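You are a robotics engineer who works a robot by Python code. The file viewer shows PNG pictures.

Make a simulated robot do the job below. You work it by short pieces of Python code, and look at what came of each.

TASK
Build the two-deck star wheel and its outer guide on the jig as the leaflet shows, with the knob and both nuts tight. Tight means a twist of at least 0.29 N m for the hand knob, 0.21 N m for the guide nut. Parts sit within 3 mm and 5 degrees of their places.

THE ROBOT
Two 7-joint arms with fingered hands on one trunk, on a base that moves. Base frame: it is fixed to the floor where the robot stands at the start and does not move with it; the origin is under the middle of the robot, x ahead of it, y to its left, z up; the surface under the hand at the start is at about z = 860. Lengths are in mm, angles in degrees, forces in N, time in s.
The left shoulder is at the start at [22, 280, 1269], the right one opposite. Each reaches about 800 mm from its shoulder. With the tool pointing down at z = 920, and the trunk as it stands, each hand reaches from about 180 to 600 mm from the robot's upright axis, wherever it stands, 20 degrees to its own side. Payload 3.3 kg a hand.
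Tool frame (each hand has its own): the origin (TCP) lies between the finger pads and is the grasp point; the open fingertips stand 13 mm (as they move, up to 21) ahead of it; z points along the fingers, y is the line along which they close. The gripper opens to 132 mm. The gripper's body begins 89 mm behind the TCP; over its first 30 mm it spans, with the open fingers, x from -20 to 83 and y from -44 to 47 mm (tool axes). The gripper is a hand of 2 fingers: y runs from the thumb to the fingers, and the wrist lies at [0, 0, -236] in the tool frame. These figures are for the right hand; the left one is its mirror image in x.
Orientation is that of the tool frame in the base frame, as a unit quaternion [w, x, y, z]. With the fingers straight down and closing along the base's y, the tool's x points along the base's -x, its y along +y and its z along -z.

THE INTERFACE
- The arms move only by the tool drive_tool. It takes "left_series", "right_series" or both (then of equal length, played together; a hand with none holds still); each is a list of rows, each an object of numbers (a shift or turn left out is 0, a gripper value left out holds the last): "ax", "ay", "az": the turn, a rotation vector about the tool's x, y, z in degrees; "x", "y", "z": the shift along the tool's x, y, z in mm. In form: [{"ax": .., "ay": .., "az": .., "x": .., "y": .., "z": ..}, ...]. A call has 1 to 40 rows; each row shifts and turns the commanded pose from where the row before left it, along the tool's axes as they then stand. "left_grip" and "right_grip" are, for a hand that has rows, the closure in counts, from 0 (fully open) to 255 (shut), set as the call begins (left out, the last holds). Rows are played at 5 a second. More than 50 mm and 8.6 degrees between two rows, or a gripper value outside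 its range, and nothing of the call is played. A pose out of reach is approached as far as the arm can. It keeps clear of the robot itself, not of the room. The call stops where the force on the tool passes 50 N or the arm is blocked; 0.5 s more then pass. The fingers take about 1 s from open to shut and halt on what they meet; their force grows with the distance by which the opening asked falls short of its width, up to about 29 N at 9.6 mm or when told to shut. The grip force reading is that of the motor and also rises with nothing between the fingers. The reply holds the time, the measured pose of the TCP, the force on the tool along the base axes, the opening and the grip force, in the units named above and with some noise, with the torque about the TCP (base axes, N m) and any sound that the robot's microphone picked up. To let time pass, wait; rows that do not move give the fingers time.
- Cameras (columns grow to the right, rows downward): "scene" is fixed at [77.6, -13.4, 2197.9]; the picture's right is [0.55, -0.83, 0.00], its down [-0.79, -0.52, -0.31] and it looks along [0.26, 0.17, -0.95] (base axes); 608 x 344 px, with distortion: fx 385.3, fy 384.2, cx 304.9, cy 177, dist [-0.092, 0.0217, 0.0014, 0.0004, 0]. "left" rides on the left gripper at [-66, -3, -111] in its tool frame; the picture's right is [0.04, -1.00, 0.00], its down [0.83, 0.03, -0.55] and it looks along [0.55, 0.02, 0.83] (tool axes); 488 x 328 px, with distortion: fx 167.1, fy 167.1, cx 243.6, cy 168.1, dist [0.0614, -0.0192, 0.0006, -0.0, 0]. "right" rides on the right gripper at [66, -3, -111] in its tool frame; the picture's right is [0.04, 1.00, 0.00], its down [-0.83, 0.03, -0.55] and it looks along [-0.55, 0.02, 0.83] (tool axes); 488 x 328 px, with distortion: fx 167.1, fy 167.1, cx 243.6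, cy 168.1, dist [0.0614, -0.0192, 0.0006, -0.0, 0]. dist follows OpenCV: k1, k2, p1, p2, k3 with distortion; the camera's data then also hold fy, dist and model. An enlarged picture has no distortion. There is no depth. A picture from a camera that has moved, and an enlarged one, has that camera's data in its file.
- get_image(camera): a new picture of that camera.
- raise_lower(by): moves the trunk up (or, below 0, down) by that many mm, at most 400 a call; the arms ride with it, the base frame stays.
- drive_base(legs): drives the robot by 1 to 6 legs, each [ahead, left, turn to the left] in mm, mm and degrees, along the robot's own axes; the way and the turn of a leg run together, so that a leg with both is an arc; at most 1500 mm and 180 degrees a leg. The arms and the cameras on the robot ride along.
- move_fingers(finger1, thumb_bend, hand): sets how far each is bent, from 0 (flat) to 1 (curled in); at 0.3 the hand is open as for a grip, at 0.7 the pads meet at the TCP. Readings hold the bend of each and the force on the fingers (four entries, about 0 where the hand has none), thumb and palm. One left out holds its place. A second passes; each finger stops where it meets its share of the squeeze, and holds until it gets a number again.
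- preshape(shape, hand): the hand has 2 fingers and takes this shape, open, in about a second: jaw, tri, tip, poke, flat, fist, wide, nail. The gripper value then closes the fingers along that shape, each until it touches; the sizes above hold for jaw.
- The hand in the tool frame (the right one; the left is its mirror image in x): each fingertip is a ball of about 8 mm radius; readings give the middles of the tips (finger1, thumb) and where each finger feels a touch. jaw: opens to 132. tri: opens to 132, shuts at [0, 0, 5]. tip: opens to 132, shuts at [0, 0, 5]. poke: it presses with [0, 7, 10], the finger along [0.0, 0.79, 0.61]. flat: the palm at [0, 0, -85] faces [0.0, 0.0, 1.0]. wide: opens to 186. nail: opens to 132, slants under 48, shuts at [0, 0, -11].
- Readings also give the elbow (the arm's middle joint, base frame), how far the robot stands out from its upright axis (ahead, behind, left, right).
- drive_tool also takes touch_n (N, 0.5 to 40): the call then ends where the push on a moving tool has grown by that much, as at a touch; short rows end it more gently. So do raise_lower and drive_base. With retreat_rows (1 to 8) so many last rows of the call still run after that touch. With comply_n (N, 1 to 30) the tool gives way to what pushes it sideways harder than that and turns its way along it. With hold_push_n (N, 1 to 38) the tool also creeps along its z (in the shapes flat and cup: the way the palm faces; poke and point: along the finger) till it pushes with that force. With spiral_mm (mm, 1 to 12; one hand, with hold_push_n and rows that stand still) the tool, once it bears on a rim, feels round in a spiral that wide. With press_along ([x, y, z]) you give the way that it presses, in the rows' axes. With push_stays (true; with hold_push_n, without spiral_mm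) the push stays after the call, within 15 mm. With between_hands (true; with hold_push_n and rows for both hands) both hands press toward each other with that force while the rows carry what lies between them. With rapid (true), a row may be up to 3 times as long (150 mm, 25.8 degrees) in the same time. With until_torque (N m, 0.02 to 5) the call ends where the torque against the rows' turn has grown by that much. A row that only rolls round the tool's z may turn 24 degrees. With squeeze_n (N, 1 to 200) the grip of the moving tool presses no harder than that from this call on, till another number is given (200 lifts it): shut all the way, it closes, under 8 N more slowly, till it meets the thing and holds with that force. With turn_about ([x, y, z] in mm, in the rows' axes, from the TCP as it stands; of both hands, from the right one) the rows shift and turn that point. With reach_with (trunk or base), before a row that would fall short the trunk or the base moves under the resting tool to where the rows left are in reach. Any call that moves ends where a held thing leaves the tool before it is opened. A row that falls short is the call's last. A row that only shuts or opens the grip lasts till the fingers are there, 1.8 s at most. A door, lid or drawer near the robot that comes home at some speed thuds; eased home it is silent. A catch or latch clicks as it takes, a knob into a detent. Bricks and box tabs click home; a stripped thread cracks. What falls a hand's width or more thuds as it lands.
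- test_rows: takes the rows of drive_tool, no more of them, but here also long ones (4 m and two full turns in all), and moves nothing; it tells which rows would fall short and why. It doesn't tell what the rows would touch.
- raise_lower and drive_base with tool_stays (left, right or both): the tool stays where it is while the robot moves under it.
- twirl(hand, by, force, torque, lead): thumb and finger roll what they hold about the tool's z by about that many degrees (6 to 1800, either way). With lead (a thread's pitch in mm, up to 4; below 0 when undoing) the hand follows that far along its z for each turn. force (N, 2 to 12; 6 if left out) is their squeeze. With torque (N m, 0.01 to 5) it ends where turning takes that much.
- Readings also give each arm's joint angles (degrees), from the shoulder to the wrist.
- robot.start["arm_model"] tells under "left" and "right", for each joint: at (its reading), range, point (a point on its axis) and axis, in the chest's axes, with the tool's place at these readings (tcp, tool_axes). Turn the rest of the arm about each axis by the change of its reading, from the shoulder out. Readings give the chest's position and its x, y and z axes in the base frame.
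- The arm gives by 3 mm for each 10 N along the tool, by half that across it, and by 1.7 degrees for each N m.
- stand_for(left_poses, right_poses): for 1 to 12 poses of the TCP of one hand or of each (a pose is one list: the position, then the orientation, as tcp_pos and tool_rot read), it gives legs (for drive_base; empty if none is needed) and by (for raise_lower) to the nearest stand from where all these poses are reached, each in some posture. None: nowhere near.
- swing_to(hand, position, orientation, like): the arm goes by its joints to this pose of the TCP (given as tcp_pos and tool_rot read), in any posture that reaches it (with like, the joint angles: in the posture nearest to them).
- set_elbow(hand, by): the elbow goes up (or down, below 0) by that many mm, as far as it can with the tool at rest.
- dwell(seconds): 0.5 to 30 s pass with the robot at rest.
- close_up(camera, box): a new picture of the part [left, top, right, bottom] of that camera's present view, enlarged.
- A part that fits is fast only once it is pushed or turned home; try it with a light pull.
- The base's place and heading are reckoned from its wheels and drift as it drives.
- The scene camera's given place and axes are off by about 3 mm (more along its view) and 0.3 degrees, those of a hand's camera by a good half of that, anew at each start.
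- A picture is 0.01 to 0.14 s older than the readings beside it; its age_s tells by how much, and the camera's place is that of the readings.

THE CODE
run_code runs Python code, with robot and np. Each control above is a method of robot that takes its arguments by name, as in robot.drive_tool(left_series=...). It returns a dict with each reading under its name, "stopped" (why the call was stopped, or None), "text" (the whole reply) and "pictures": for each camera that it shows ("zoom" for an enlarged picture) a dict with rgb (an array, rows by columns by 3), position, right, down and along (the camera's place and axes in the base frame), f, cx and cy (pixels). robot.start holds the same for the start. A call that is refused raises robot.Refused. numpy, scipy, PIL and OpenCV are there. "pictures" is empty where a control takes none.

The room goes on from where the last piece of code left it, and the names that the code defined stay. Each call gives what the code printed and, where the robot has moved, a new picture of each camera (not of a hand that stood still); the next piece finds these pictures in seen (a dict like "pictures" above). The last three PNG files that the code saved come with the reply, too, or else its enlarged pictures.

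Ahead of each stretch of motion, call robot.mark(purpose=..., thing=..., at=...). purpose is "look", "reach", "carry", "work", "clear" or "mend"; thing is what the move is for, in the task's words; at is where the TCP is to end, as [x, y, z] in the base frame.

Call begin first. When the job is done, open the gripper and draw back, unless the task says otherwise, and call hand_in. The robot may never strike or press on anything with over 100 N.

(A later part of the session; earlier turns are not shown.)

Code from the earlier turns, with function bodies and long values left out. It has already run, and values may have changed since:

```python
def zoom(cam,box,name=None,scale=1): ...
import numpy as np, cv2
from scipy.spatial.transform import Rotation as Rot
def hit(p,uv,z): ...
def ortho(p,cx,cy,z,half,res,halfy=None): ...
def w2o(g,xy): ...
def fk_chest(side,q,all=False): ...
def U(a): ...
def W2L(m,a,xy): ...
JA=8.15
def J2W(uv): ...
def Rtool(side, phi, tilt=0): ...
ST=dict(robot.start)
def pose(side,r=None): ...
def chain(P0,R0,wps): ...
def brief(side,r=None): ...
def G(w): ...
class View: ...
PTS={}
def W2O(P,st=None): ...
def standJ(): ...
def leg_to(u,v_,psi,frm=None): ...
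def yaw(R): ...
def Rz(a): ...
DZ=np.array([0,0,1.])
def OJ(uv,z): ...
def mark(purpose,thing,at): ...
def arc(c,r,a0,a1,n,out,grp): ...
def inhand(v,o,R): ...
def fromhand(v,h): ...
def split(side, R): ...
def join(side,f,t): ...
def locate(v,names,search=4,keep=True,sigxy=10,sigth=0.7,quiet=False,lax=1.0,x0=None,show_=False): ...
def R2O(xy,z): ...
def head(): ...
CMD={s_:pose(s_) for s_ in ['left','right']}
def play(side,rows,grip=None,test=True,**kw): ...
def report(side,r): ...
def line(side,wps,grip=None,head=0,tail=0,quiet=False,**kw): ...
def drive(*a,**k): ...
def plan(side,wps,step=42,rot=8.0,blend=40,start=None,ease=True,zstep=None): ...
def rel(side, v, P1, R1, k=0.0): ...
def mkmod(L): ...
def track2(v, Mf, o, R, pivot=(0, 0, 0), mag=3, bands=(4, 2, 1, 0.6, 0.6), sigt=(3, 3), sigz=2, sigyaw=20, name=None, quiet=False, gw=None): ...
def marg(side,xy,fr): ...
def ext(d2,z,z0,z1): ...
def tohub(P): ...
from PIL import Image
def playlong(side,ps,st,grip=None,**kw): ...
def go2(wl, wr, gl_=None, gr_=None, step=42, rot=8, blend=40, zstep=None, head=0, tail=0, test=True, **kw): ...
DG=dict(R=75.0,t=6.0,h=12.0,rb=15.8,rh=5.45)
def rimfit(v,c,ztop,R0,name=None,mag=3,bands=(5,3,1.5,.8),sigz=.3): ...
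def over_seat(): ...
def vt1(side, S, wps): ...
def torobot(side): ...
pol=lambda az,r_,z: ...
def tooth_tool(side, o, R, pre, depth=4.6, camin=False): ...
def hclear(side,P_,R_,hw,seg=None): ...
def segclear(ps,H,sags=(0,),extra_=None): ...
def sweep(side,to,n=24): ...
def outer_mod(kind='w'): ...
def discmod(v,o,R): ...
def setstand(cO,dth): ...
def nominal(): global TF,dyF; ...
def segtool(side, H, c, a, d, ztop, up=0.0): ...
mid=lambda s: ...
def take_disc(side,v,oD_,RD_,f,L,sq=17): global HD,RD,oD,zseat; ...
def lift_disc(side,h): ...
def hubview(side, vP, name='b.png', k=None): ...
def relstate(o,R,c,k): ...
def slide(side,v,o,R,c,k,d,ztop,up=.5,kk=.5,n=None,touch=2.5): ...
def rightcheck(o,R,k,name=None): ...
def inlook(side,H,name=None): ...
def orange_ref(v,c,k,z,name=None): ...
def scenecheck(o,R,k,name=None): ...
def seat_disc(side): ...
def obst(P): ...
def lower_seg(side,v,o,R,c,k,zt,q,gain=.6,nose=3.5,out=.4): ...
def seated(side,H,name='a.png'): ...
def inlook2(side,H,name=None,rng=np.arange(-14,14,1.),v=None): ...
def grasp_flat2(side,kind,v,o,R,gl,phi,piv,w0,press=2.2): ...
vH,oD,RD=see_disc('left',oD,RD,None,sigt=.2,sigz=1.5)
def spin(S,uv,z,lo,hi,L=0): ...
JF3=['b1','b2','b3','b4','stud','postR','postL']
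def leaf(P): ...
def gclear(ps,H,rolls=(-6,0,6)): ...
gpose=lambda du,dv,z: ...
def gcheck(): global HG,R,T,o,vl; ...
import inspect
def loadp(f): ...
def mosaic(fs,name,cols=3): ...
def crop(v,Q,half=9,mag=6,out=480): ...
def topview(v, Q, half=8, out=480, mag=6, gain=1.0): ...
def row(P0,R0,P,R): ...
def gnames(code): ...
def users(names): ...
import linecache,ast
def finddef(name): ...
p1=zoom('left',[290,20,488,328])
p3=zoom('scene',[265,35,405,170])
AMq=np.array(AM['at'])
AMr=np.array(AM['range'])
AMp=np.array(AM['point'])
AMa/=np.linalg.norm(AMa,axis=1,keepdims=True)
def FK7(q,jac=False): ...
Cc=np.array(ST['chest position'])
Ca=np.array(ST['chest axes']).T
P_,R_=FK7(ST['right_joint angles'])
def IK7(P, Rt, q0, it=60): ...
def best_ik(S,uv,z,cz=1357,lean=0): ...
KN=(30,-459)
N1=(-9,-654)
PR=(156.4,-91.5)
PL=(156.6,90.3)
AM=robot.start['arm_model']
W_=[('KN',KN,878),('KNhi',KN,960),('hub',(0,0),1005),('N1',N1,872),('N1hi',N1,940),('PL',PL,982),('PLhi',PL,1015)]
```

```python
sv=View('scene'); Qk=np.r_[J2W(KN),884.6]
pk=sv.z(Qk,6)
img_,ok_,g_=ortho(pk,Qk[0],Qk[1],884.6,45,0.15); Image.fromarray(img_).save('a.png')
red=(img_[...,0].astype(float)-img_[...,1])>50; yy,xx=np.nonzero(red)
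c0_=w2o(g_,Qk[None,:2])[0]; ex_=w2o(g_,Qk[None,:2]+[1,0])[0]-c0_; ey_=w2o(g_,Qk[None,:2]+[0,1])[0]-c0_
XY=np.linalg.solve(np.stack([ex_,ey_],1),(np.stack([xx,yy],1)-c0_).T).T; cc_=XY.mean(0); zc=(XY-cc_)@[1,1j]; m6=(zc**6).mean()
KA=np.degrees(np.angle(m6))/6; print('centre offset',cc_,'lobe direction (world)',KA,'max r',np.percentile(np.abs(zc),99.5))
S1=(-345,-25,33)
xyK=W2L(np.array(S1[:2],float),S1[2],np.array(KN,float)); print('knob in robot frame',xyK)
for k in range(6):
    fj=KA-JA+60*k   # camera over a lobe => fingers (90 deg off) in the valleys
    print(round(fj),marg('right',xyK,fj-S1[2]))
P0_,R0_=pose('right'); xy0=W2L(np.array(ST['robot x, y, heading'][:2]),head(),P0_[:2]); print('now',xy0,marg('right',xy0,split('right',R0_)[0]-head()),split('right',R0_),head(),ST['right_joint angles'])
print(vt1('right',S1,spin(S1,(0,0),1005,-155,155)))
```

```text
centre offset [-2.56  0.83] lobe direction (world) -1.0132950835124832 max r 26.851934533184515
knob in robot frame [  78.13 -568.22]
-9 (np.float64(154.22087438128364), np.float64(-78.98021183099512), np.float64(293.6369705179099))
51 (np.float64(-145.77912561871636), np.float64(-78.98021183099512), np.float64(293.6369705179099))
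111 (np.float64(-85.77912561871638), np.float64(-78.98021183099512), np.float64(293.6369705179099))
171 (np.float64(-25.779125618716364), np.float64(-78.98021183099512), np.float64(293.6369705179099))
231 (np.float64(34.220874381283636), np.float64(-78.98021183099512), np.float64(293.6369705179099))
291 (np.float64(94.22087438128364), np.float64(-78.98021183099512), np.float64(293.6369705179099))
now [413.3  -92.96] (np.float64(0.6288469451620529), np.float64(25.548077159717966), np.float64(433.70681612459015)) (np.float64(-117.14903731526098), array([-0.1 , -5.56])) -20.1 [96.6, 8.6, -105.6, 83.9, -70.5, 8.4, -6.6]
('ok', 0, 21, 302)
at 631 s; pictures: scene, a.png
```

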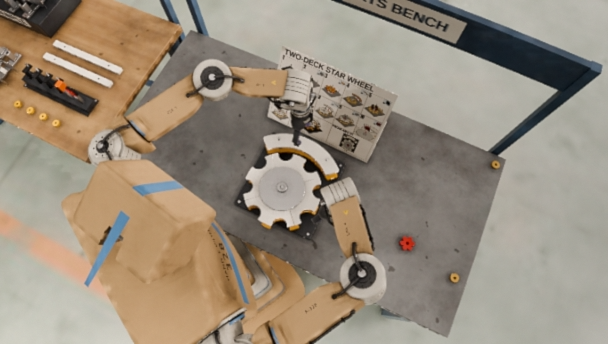

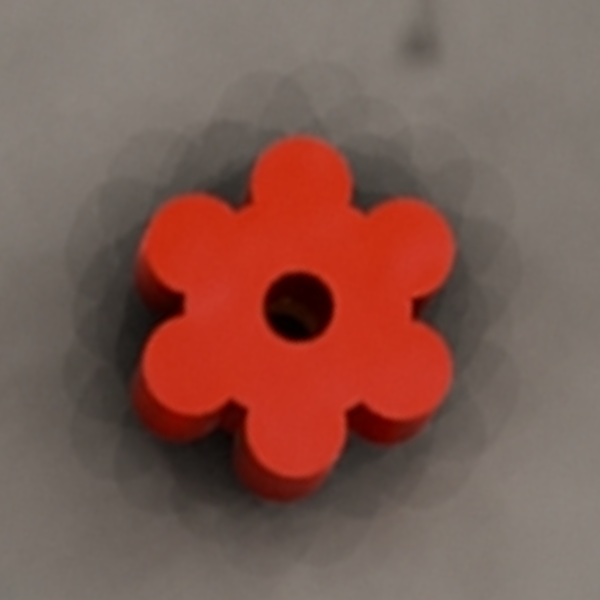

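```python
h_=head(); fK=KA-JA+300-S1[2]-360
wr=[(R2O((370,-330),1025),h_-98,(0,0)),(R2O((240,-510),990),h_-100,(0,0)),(R2O(xyK,960),h_+fK,(0,0))]
wl=[(R2O((400,150),1055),h_+90,(0,0))]
Rr=join('left',h_+90,(0,20)); print(Rz(-h_)@Rr[:,2]); Rr=join('left',h_+90,(0,-20)); print(Rz(-h_)@Rr[:,2])
for t_ in(20,-20): print(go2([(R2O((400,150),1055),h_+90,(0,t_))],wr,test='only'))
print(leg_to(*S1))
```

```text
[ 0.   -0.34 -0.94]
[-0.    0.34 -0.94]
(18, 'every row is in reach\nleft fingertips at the last pose, as now bent (base frame): [[369.0, 317.0, 1050.0], [436.0, 292.0, 1052.0]]\nright fingertips at the last pose, as now bent (base frame): [[-178.0, -235.0, 953.0], [-115.0, -275.0, 953.0]]')
(18, 'every row is in reach\nleft fingertips at the last pose, as now bent (base frame): [[370.0, 320.0, 1051.0], [437.0, 295.0, 1052.0]]\nright fingertips at the last pose, as now bent (base frame): [[-178.0, -235.0, 953.0], [-115.0, -275.0, 953.0]]')
[-4.035767440464273, -129.40775750487177, 61.313830839650336]
at 631 s; pictures: scene
```

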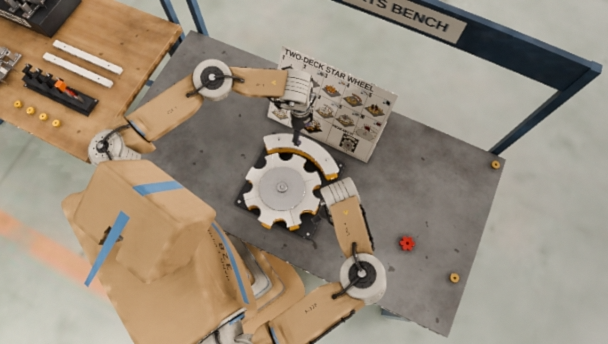

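```python
mark('reach','hand knob',R2O(xyK,960))
r=go2([(R2O((400,150),1055),h_+90,(0,20))],wr,gr_=G(58))
assert r['stopped'] is None
mark('reach','hand knob',OJ(KN,960))
r=drive(S1); brief('right'); brief('left')
```

```text
t636.0 left [ 402.8  305.2 1055.4] phi 69.94 tilt [ -6.29 -18.19] F [0.7, -0.2, 0.1] T [-0.01, 0.0, -0.02] w 55.8 g 0.0 
    J [99.9, 32.5, -106.8, 100.5, -58.4, 12.8, -19.5] tips [[0.7, 36.2, 4.5], [0.8, -36.3, 3.9]] stop: None {}
    err [ 0.11 -2.    0.4 ] fingers [0. 0.]  []
t636.0 right [-148.1 -252.4  956.9] phi -122.20 tilt [-0.11  0.2 ] F [-0.7, 0.0, 0.1] T [-0.02, 0.01, -0.02] w 57.8 g 0.0 
    J [83.1, 120.2, -111.3, 118.1, -64.0, -9.4, -82.7] tips [[-0.4, 36.7, 5.0], [-0.4, -37.5, 4.9]] stop: None {}
    err [-1.69  4.26 -3.1 ] fingers [0.1 0. ]  []
legs [[  -4.04 -129.41   61.31]]
stand [-345.72  -27.79   33.19] None t 639.0 [472.0, 306.0, 480.0, 656.0] []
t639.0 right [ 422.  -192.6  957.1] phi -60.93 tilt [-0.16 -0.04] F [1.1, 0.9, -0.5] T [0.0, -0.02, 0.0] w 57.8 g 0.0 
    J [83.1, 120.1, -111.3, 118.2, -64.0, -9.4, -82.5] tips [[-0.4, 36.7, 5.0], [-0.4, -37.5, 4.9]] stop: None {}
t639.0 left [ 196.1  557.9 1055.1] phi 131.13 tilt [ 12.97 -14.32] F [0.3, -0.4, 0.6] T [0.01, -0.03, -0.03] w 55.8 g 0.1 
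    J [99.9, 32.6, -106.8, 100.6, -58.4, 12.7, -19.5] tips [[0.7, 36.2, 4.5], [0.8, -36.3, 3.9]] stop: None {}
at 639 s; pictures: scene, right, left
```

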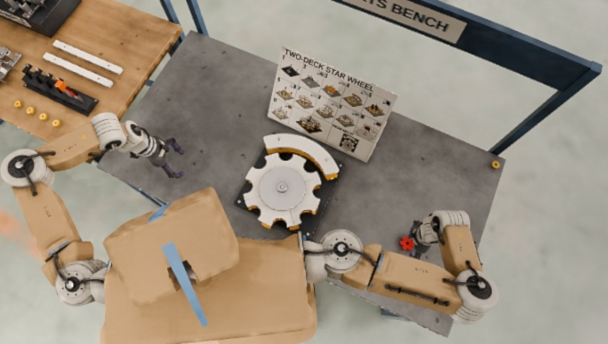

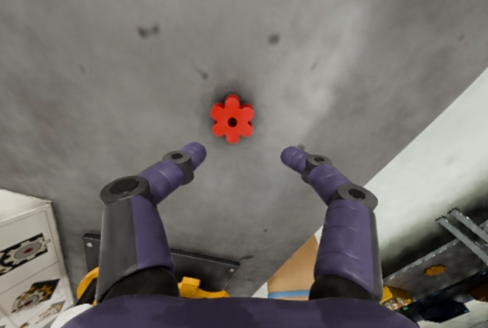

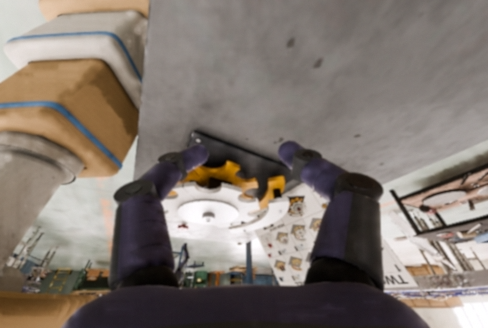

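```python
print(users(['knobmod','KP','nutmod','see_knob']),[n for n in('knobmod','KP','nutmod','see_knob') if n in globals()])
vr=View('right'); ok0=hit(vr.p,np.array([[232.5,122.5]]),884.6)[0]; print(ok0,OJ(KN,884.6))
im_=topview(vr,ok0,half=36,out=720,mag=5); Image.fromarray(im_).save('a.png')
pk=vr.z(ok0,6); Image.fromarray(pk['rgb']).resize((976,656),Image.LANCZOS).save('b.png')
vl=View('left'); T,dy=locate(vl,JF3,search=9,keep=False,sigxy=20,sigth=2)
T2,dy2=locate(vr,JF3,search=9,keep=False,sigxy=20,sigth=2)
```

```text
{} []
[ 432.31 -188.69  884.6 ] [ 427.47 -194.11  884.6 ]
located b1:0.00 shift [-4.2   0.5  -0.    0.    0.   -0.13]
located b2:0.00 shift [-0.66  2.56  0.01  0.    0.   -0.03]
at 639 s; pictures: a.png, b.png
```

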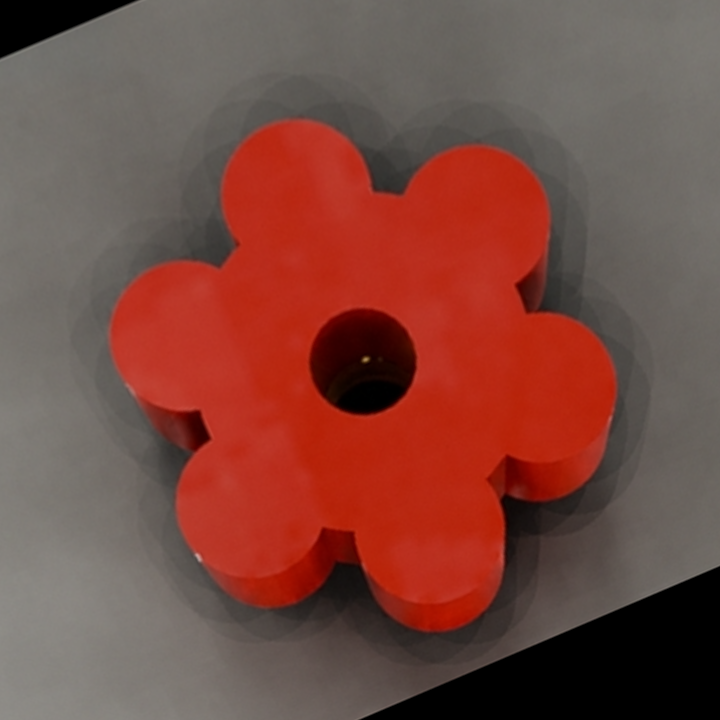

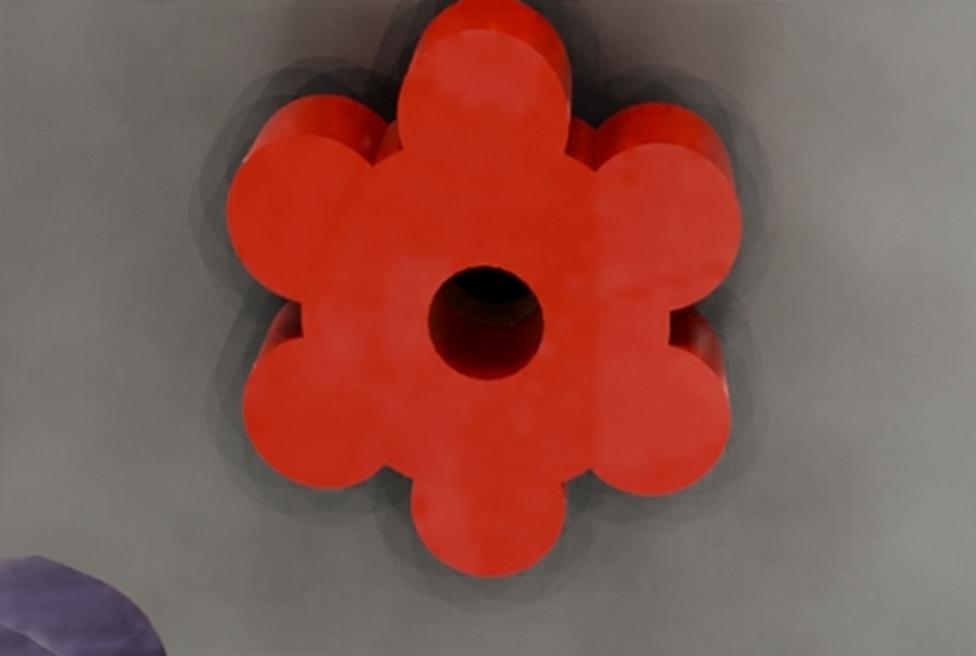

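```python
KP=dict(R=18.,r=7.5,h=5.3)
def knobmod(v,o,R):
    C=R.T@(v.p['position']-o); L=[]
    for k in range(6):
        c_=KP['R']*U(60*k)
        for X,N,g in arc(c_,KP['r'],60*k-85,60*k+85,14,1,0): L.append((X,N,1 if (C-X)@N>0 else 0))
    L+=arc((0,0),KP['h'],0,345,24,-1,2)
    return mkmod(L)
def see_knob(v,o,R,name=None,bands=(2,1,.6,.5),sigt=.2,sigz=1.5,sigyaw=5): return track2(v,knobmod,o,R,mag=4,sigt=(sigt,sigt),sigz=sigz,sigyaw=sigyaw,bands=bands,name=name,gw=[1,.3,2])
oK,RK=see_knob(vr,ok0,Rz(KA+0.),'a.png')
def grip_pose(v,o,R,dz,k,yoff=-0.4):
    f=split('right',v.R)[0]; f=f+(yaw(R)-f+30)%60-30; Rt=Rtool('right',f); return rel('right',v,o+dz*DZ-Rt@[0,yoff,0],Rt,k)
Pn,Rn=grip_pose(vr,oK,RK,22,0.0); print(Pn,CMD['right'][0])
mark('reach','hand knob',oK-1.5*DZ)
Pc,Rc=CMD['right']; r=line('right',[(Pc+(Pn-Pc)*[.5,.5,.25],Rn,1),(Pc+(Pn-Pc)*[.9,.9,.65],Rn,1),(Pc+(Pn-Pc)*[1,1,.92],Rn,1),(Pn,Rn,1)])
vr=View('right'); oK,RK=see_knob(vr,oK,RK,'b.png',bands=(4,2,1,.6,.5),sigz=3); print('knob in tool',vr.R.T@(oK-vr.P))
```

```text
track2 ['50/50:+0.00', '30/34:+0.04', '24/24:+0.00'] pivot [ 432.69 -188.9   884.77] yaw -0.01 tilt [-0.06  0.08]
[ 432.52 -189.18  906.72] [ 421.46 -192.34  957.26]
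t640.2 right [ 430.3 -190.2  907.2] phi -60.10 tilt [0.11 0.2 ] F [-0.1, -0.1, -0.3] T [-0.02, 0.02, -0.02] w 57.6 g 0.0 
    J [84.8, 112.5, -125.6, 109.9, -50.4, -10.8, -85.8] tips [[-0.4, 36.7, 5.0], [-0.4, -37.5, 4.9]] stop: None {}
    err [-2.22 -1.02  0.48] fingers [0. 0.]  []
track2 ['50/50:-0.00', '29/34:+0.02', '24/24:-0.04'] pivot [ 431.8  -188.44  884.53] yaw 0.00 tilt [-0.08  0.08]
knob in tool [-0.56 -1.58 22.24]
at 640 s; pictures: scene, right, a.png, b.png
```

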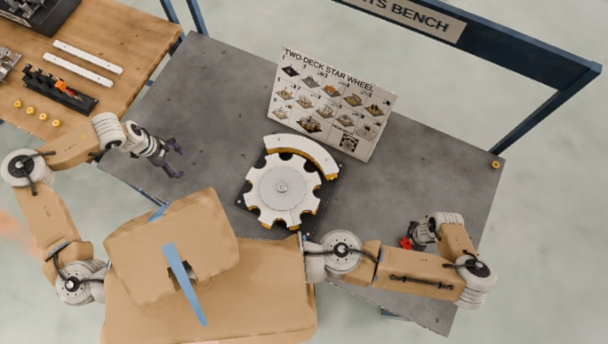

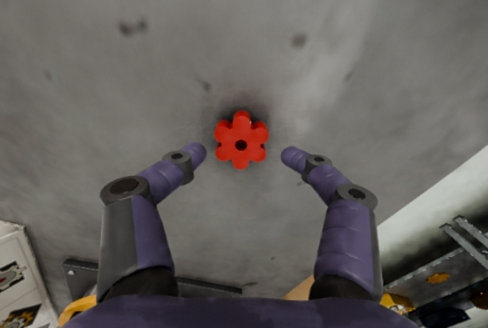

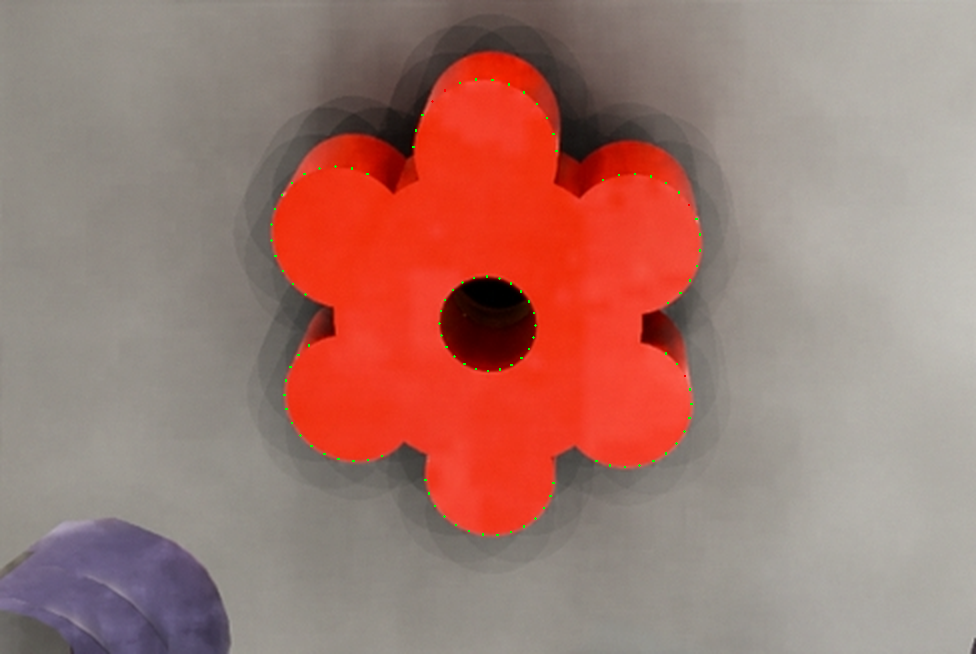

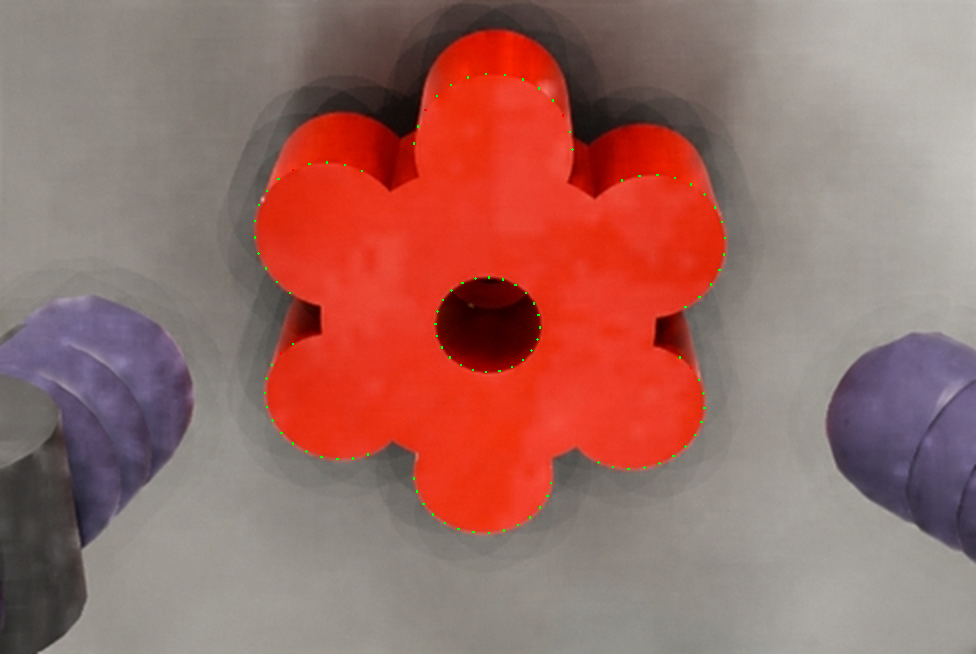

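```python
Pn,Rn=grip_pose(vr,oK,RK,-1.5,0.3,yoff=0.0); Pc,Rc=CMD['right']
r=line('right',[(Pc+(Pn-Pc)*[.7,.7,.35],Rn,1),(Pc+(Pn-Pc)*[1,1,.8],Rn,1),(Pn,Rn,1)],quiet=True)
vr=View('right'); oK,RK=see_knob(vr,oK,RK,None,bands=(3,1.5,.6,.5),sigz=3); d_=vr.R.T@(oK-vr.P); print('knob in tool',d_)
assert abs(d_[0])<2 and abs(d_[1])<2 and abs(d_[2]+1.5)<2
r=play('right',[dict(x=float(d_[0]*.8),y=float(d_[1]*.8),z=float((d_[2]+1.5)*.8))]+[dict(x=0.)]*4,grip=255,squeeze_n=18); report('right',r); print(r.get('right_touch'))
vr=View('right'); oK,RK=see_knob(vr,oK,RK,'a.png',bands=(2,1,.6,.5),sigt=3,sigz=3); HK=inhand(vr,oK,RK); print('in hand',HK[0],np.degrees(np.arcsin(HK[1][:2,2])))
```

```text
track2 ['51/51:+0.00', '28/33:-0.00', '24/24:-0.04'] pivot [ 432.23 -189.01  885.13] yaw -0.01 tilt [-0.15  0.11]
knob in tool [-0.12  0.33 -0.93]
t643.2 right [ 433.8 -188.8  883.1] phi -60.10 tilt [-0.06 -0.1 ] F [0.1, 0.6, 0.1] T [0.02, 0.01, -0.02] w 35.2 g 18.3 
    J [82.9, 107.1, -131.9, 106.7, -41.9, -10.6, -84.6] tips [[-0.6, 25.8, 4.5], [-0.4, -24.7, 4.0]] stop: None {}
    err [ 1.61  0.05 -0.35] fingers [16.6 16.5] [0.13, 0.18, -0.26] []
[[-0.8, 21.8, 4.7], [-0.6, -19.3, 4.0]]
track2 ['48/49:-0.00', '26/35:+0.00', '24/24:-0.04'] pivot [ 431.02 -190.31  885.25] yaw 0.24 tilt [-0.67 -0.55]
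in hand [ 0.02  2.62 -2.35] [0.23 0.95]
at 643 s; pictures: scene, right, a.png
```

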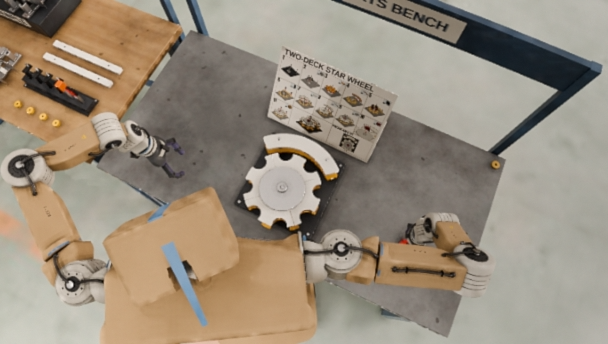

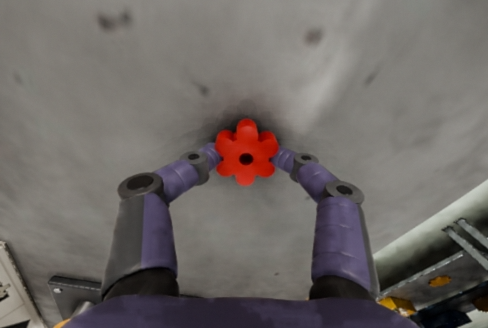

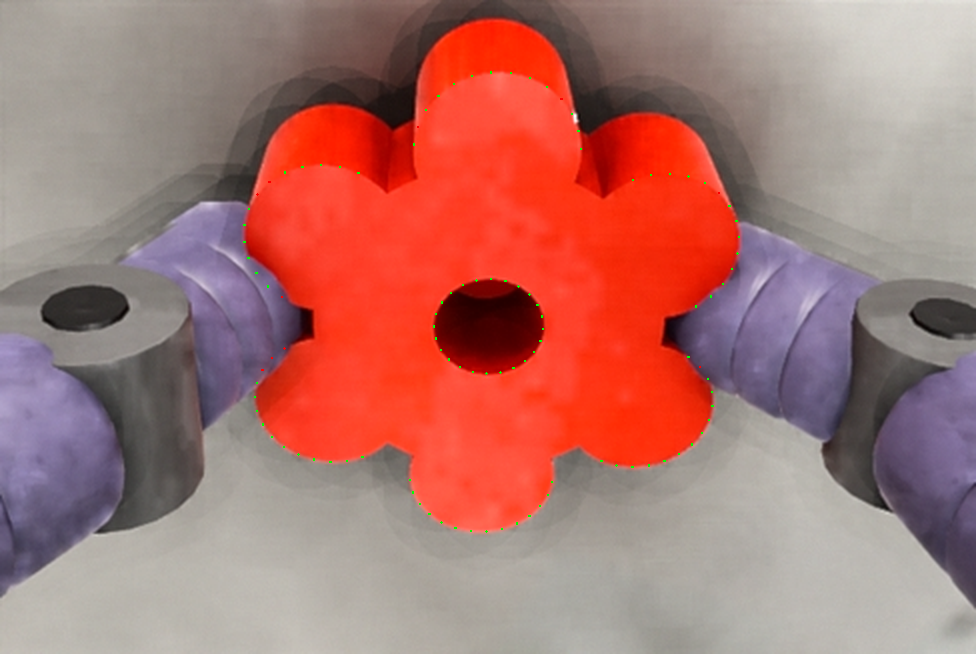

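```python
for k,e in list(linecache.cache.items()):
    if k.startswith('code') and len(e)==4 and 'class View' in ''.join(e[2]):
        src=''.join(e[2]); 
        for nd in ast.parse(src).body:
            if isinstance(nd,ast.ClassDef): print(k,ast.get_source_segment(src,nd))
```

```text
code24 class View:
at 643 s; pictures: none, as the robot has not moved
```

```python
nominal(); Pc,Rc=CMD['right']; f0_=split('right',Rc)[0]; hubO=W2O(PTS['stud'])
wps=[(Pc+[0,0,40],f0_,(0,0)),(OJ((85,-370),975),f0_+14,(0,0)),(OJ((118,-245),1030),f0_+30,(0,0)),(OJ((90,-110),1040),f0_+46,(0,0)),(np.r_[hubO[:2],1040],f0_+60,(0,0))]
ps,st=plan('right',wps,step=24,rot=4,blend=50,start=CMD['right'],zstep=16)
th_=np.radians(np.arange(0,360,30)); KPTS=np.array([[r_*np.cos(t),r_*np.sin(t),z_] for t in th_ for r_,z_ in((25.5,0),(25.5,-11),(12,-23.3))])
cl={}
for P_,R_ in ps[3:]:
    W=P_+(HK[0]+KPTS@HK[1].T)@R_.T; S_=tohub(W); D=obst(S_); D['wguide']=ext(np.maximum(np.abs(np.hypot(S_[:,0],S_[:,1])-181)-23,np.radians(np.abs(np.degrees(np.arctan2(S_[:,1],S_[:,0])))-48)*180),S_[:,2],961,971)
    for k,d in D.items():
        if k!='plate': cl[k]=min(cl.get(k,999),round(float(d.min()),1))
print(len(ps),cl); print(robot.test_rows(right_series=chain(*st,ps)[:40])['text'][:300])
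```

```text
28 {'guide': 107.0, 'deck': 107.1, 'block': 49.3, 'hub': 21.9, 'post': 71.6, 'white': 47.0, 'wguide': 46.8}
every row is in reach
right fingertips at the last pose, as now bent (base frame): [[330.0, 230.0, 1034.0], [330.0, 280.0, 1035.0]]
at 643 s; pictures: scene
```

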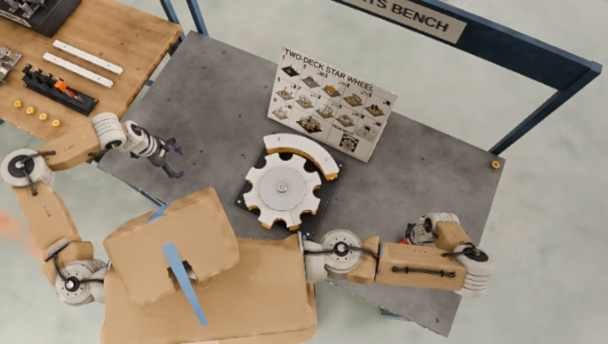

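```python
mark('carry','hand knob',np.r_[hubO[:2],1040])
r=playlong('right',ps,st)
vr=View('right'); oK,RK=see_knob(vr,*fromhand(vr,HK),'a.png',bands=(2,1,.6,.5),sigt=3,sigz=3); HK=inhand(vr,oK,RK); print('in hand',HK[0],np.degrees(np.arcsin(HK[1][:2,2])))
T2,dy2=locate(vr,JF3,search=9,keep=False,sigxy=20,sigth=2)
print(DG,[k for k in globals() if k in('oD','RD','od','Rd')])
pk=vr.z(hubO,2); Image.fromarray(pk['rgb']).resize((976,656),Image.LANCZOS).save('b.png')
```

```text
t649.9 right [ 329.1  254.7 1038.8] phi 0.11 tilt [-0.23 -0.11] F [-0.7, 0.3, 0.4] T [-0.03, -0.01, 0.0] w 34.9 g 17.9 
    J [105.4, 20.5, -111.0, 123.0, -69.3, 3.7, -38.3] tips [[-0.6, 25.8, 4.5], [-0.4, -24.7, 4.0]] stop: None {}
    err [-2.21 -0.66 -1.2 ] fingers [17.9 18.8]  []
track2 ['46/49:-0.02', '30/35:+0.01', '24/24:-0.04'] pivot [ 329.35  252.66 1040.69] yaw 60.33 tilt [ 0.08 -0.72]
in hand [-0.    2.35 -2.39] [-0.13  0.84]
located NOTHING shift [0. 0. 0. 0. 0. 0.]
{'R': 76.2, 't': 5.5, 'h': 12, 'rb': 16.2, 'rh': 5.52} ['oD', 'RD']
at 650 s; pictures: scene, right, a.png, b.png
```

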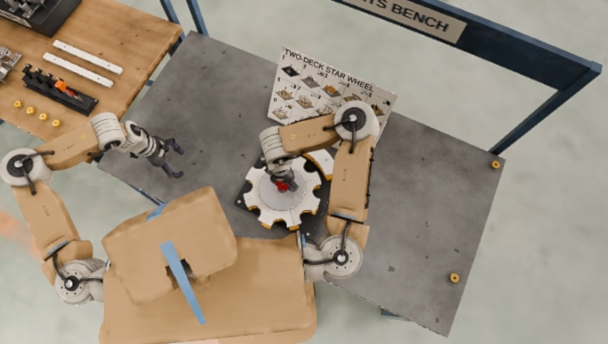

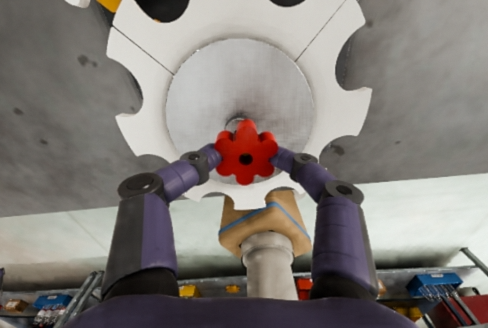

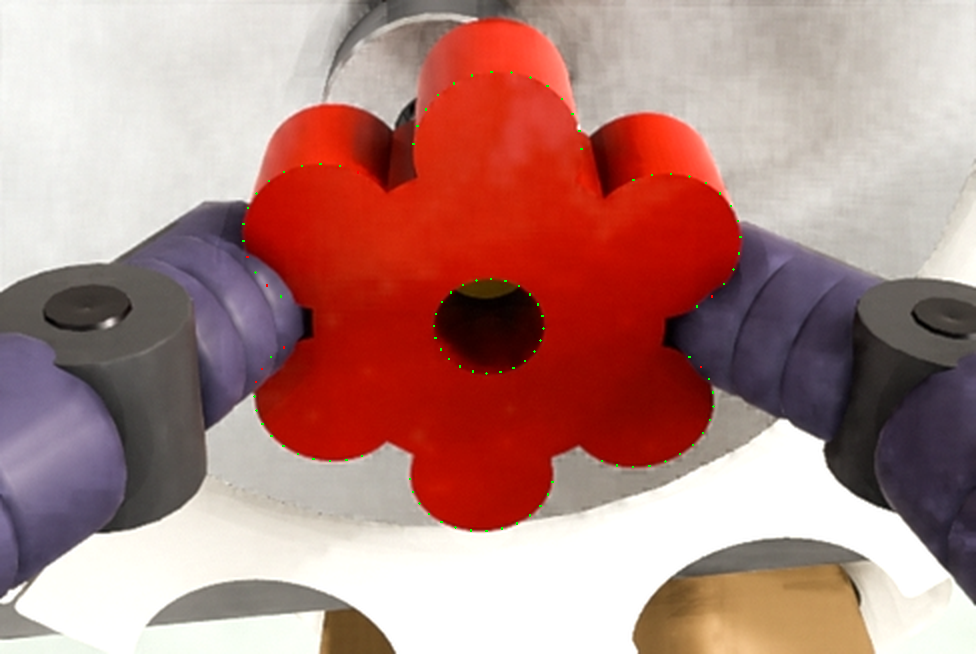

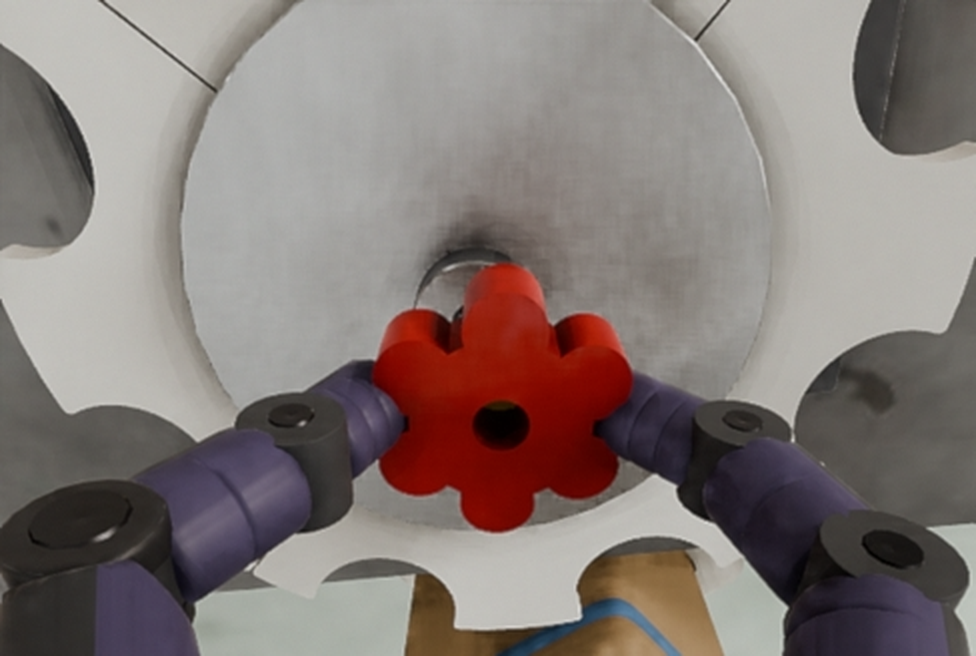

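```python
print(oD,yaw(RD))
best=None
for a0 in (0,3.75,7.5):
    oo,RR=rimfit(vr,hubO+[0,5,0],989.4,Rz(a0),'a.png' if a0==0 else None,bands=(8,5,3,1.5,.8),sigz=2)
oD1,RD1=rimfit(vr,oo,oo[2],RR,'a.png',bands=(1.5,.8,.6),sigz=2); print(oD1,oK)
vl=View('left'); pk=vl.z(oD1+[0,0,15],6); Image.fromarray(pk['rgb']).resize((976,656),Image.LANCZOS).save('b.png')
```

```text
[327.94 255.31 988.77] 2.2858569370813244
track2 ['66/96:+0.01'] pivot [327.58 257.95 978.2 ] yaw 2.45 tilt [-0.05 -0.19]
track2 ['67/96:+0.01'] pivot [327.58 257.98 978.23] yaw 2.56 tilt [-0.03 -0.15]
track2 ['63/96:-0.02'] pivot [327.59 257.98 978.22] yaw 5.82 tilt [ 0.04 -0.09]
track2 ['68/96:+0.00'] pivot [327.61 257.91 978.17] yaw 2.74 tilt [ 0.06 -0.2 ]
[327.62 257.87 989.17] [ 329.35  252.66 1040.69]
at 650 s; pictures: a.png, b.png
```

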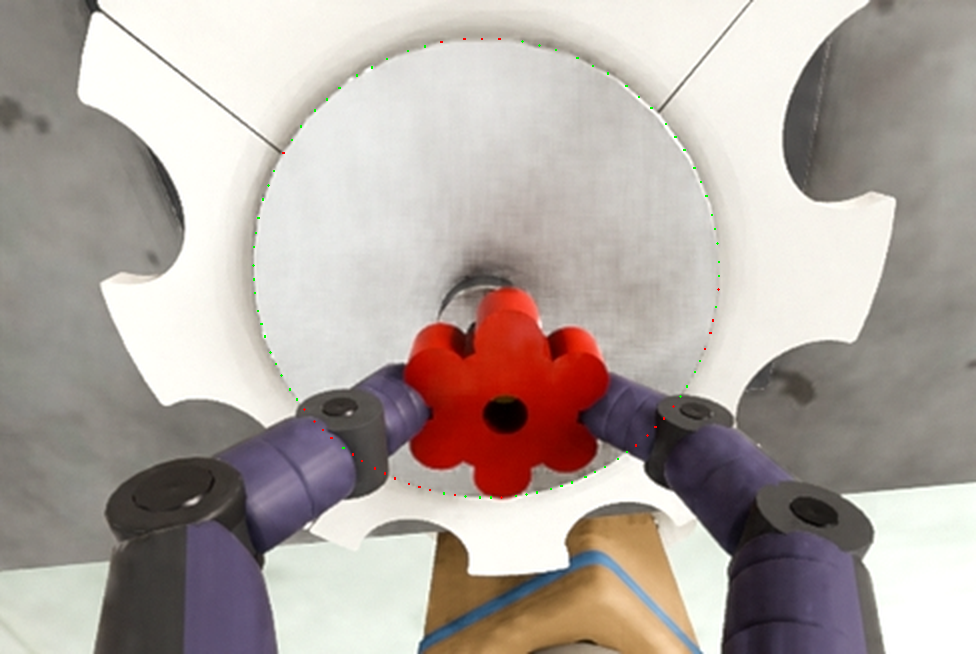

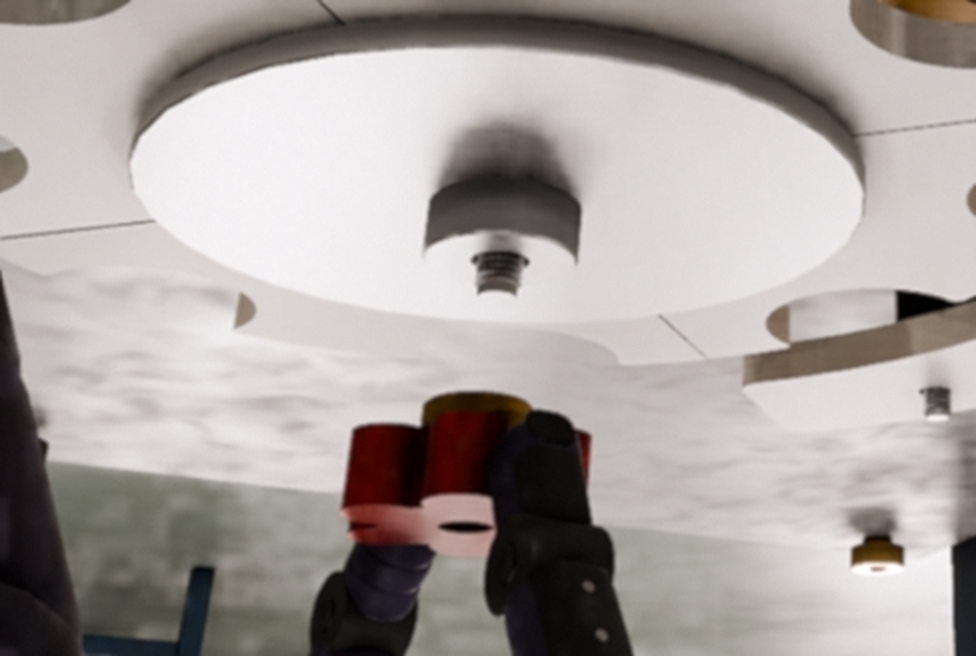

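```python
vA=vr; 
def knob_target(v,H,c,zbot,phi,k=0.0):
    Rt=Rtool('right',phi); Rk=Rt@H[1]; w=np.cross(Rk[:,2],DZ)*0.0
    return rel('right',v,np.r_[c[:2],zbot]-Rt@(H[0]+H[1]@[0,0,-23.3]),Rt,k)
Pn,Rn=knob_target(vr,HK,oD1,oD1[2]+7.9+5,0.11+122,0.4); Pc,Rc=CMD['right']
rows=[dict(az=-a) for a in(12,22,24,24,22,12)]; Rm=Rc@Rz(-116)
rows+=chain(Pc,Rm,[(Pc+(Pn-Pc)*[.6,.6,.4],Rm@Rz(-4)),(Pc+(Pn-Pc)*[1,1,.8],Rn),(Pn,Rn)])
mark('carry','hand knob',Pn)
r=play('right',rows); report('right',r)
vr=View('right'); oK,RK=see_knob(vr,*fromhand(vr,HK),None,bands=(2,1,.6,.5),sigt=3,sigz=3); HK=inhand(vr,oK,RK); print('in hand',HK[0],np.degrees(np.arcsin(HK[1][:2,2])))
oD2,RD2=rimfit(vr,oD1,oD1[2],RD1,'a.png',bands=(4,2.5,1.5,.8,.6),sigz=2); print('disc',oD2,'knob bottom',oK+RK@[0,0,-23.3])
print('camera offset error in tool axes',np.linalg.solve((vr.R-vA.R)[:2,:2],(oD2-oD1)[:2]))
vl=View('left'); pk=vl.z(oD1+[0,0,15],6); Image.fromarray(pk['rgb']).resize((976,656),Image.LANCZOS).save('b.png')
```

```text
t652.2 right [ 325.6  258.2 1024.7] phi 121.85 tilt [0.17 0.3 ] F [0.2, -0.3, -0.3] T [0.04, -0.01, -0.03] w 34.6 g 18.2 
    J [107.7, 17.1, -118.1, 122.5, -62.0, 2.1, -159.0] tips [[-0.6, 25.8, 4.5], [-0.4, -24.7, 4.0]] stop: None {}
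    err [-0.64  1.38  1.46] fingers [20.2 20.2]  []
track2 ['47/49:-0.03', '28/35:-0.00', '24/24:-0.04'] pivot [ 327.11  258.82 1026.81] yaw -177.98 tilt [0.59 0.06]
in hand [-0.01  2.24 -2.45] [-0.08  0.76]
track2 ['77/96:+0.01'] pivot [328.09 258.6  978.56] yaw 3.18 tilt [ 0.16 -0.44]
disc [328.12 258.51 989.56] knob bottom [ 326.87  258.79 1003.51]
camera offset error in tool axes [-0.07  0.46]
at 652 s; pictures: scene, right, a.png, b.png
```

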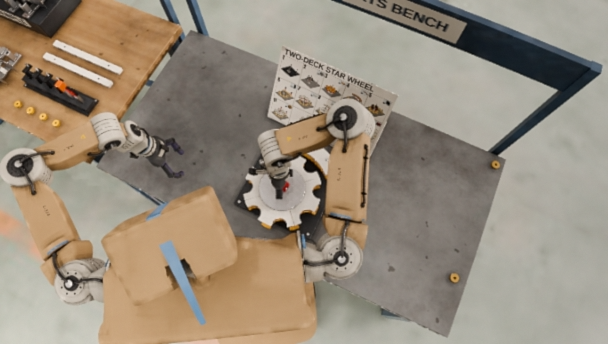

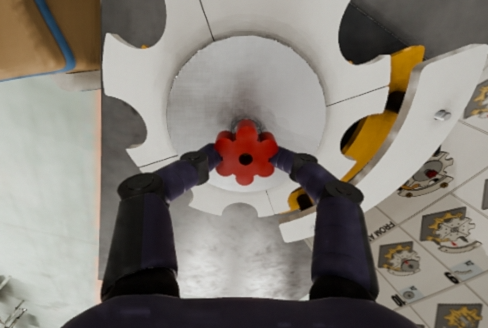

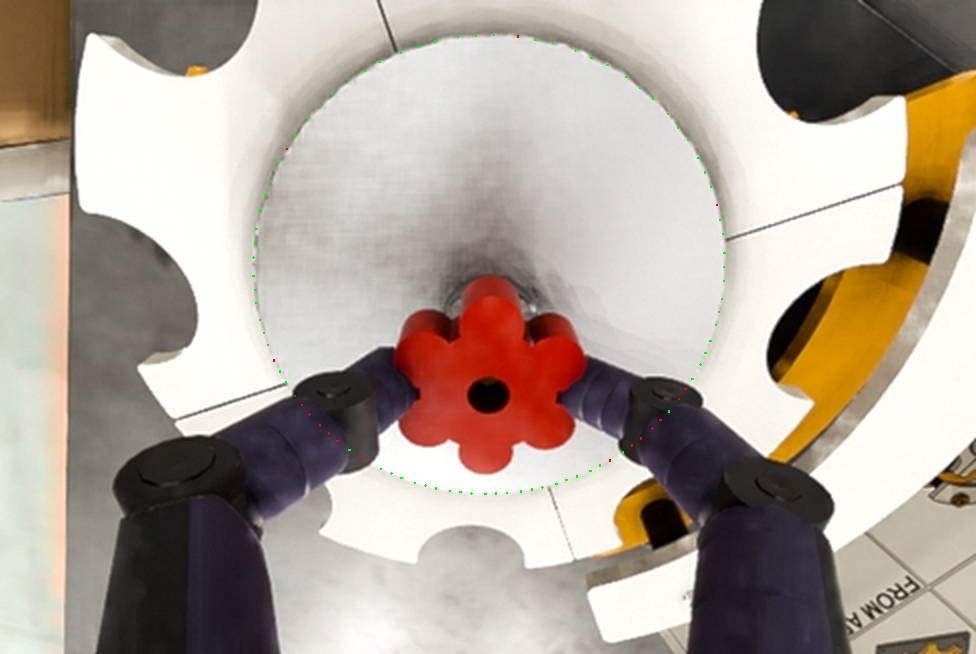

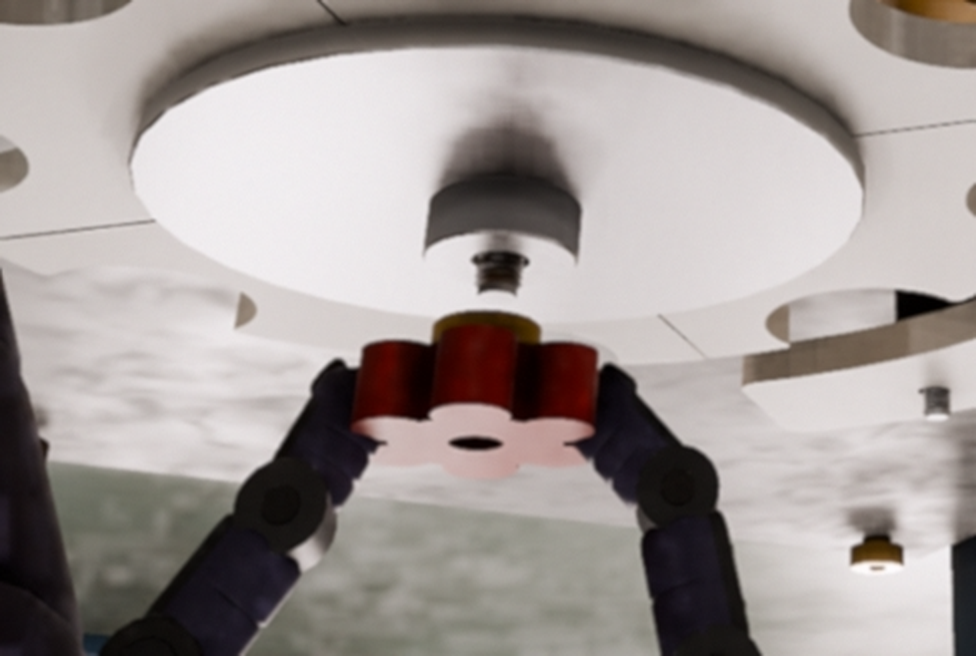

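```python
Pc,Rc=CMD['right']; kb=oK+RK@[0,0,-23.3]; d_=oD2-kb; d_[2]=0; d_[0]+=0.1
mark('carry','hand knob',Pc+d_-8*DZ)
r=line('right',[(Pc+d_-3.5*DZ,Rc,2)],quiet=True)
def kcheck(name='a.png'):
    global vr,oK,RK,HK,oD2,RD2,vl
    vr=View('right'); oK,RK=see_knob(vr,*fromhand(vr,HK),None,bands=(2,1,.6,.5),sigt=3,sigz=3); HK=inhand(vr,oK,RK); print('in hand',HK[0],np.degrees(np.arcsin(HK[1][:2,2])))
    oD2,RD2=rimfit(vr,oD2,oD2[2],RD2,None,bands=(3,1.5,.8,.6),sigz=2); d=oK+RK@[0,0,-23.3]-oD2; print('knob bottom - boss top',d)
    vl=View('left'); pk=vl.z(oD1+[0,0,15],6); Image.fromarray(pk['rgb'][64:264,94:394]).resize((900,600),Image.LANCZOS).save(name); return d
d_=kcheck()
```

```text
track2 ['44/49:-0.00', '29/35:+0.00', '24/24:-0.04'] pivot [ 329.93  257.9  1023.5 ] yaw -177.89 tilt [0.42 0.13]
in hand [-0.02  2.23 -2.45] [-0.09  0.71]
track2 ['69/96:+0.00'] pivot [329.47 258.74 978.43] yaw 2.72 tilt [ 0.31 -0.5 ]
knob bottom - boss top [ 0.23 -0.79 10.76]
at 653 s; pictures: scene, right, a.png
```

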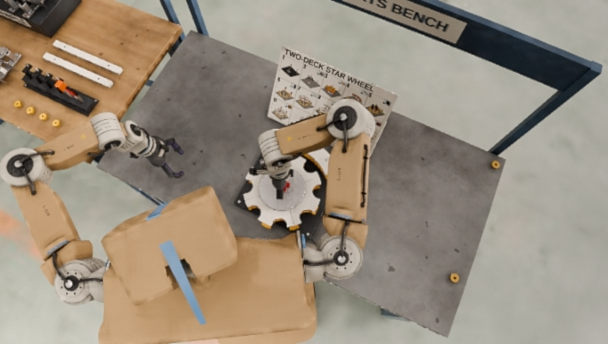

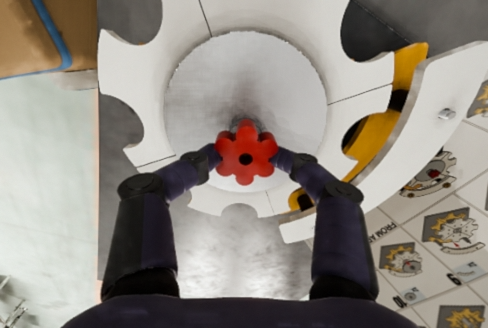

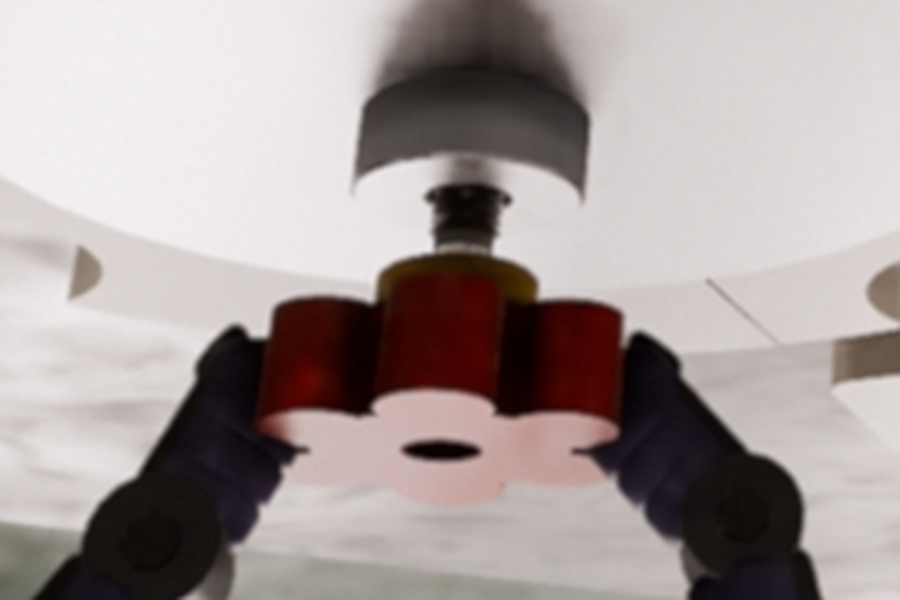

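```python
Pc,Rc=CMD['right']
r=line('right',[(Pc+[0.1,0.7,-1.5],Rc,1),(Pc+[0.1,0.7,-10.5],Rc,9)],touch_n=3)
d_=kcheck()
```

```text
t654.5 right [ 327.3  258.  1017.1] phi 121.85 tilt [0.27 0.24] F [-1.8, 1.2, -2.6] T [0.03, 0.0, 0.03] w 34.8 g 18.5 
    J [106.6, 17.0, -118.8, 121.7, -61.8, 1.0, -159.8] tips [[-0.1, 24.8, 3.9], [-0.4, -24.7, 4.0]] stop: stopped in row 5 (right hand): the force on the tool changed by as much as was asked; the commanded pose now lies on the row's line, as far along as the tool got {}
    err [-0.53  0.45  0.  ] fingers [20.8 22.2]  []
track2 ['47/49:-0.01', '29/35:+0.01', '24/24:-0.04'] pivot [ 328.95  258.19 1019.54] yaw -177.87 tilt [ 0.15 -0.27]
in hand [-0.05  1.93 -2.38] [-0.29  0.28]
track2 ['74/96:-0.01'] pivot [328.88 258.18 979.02] yaw 2.97 tilt [ 0.32 -0.54]
knob bottom - boss top [-0.06  0.22  6.22]
at 655 s; pictures: scene, right, a.png
```

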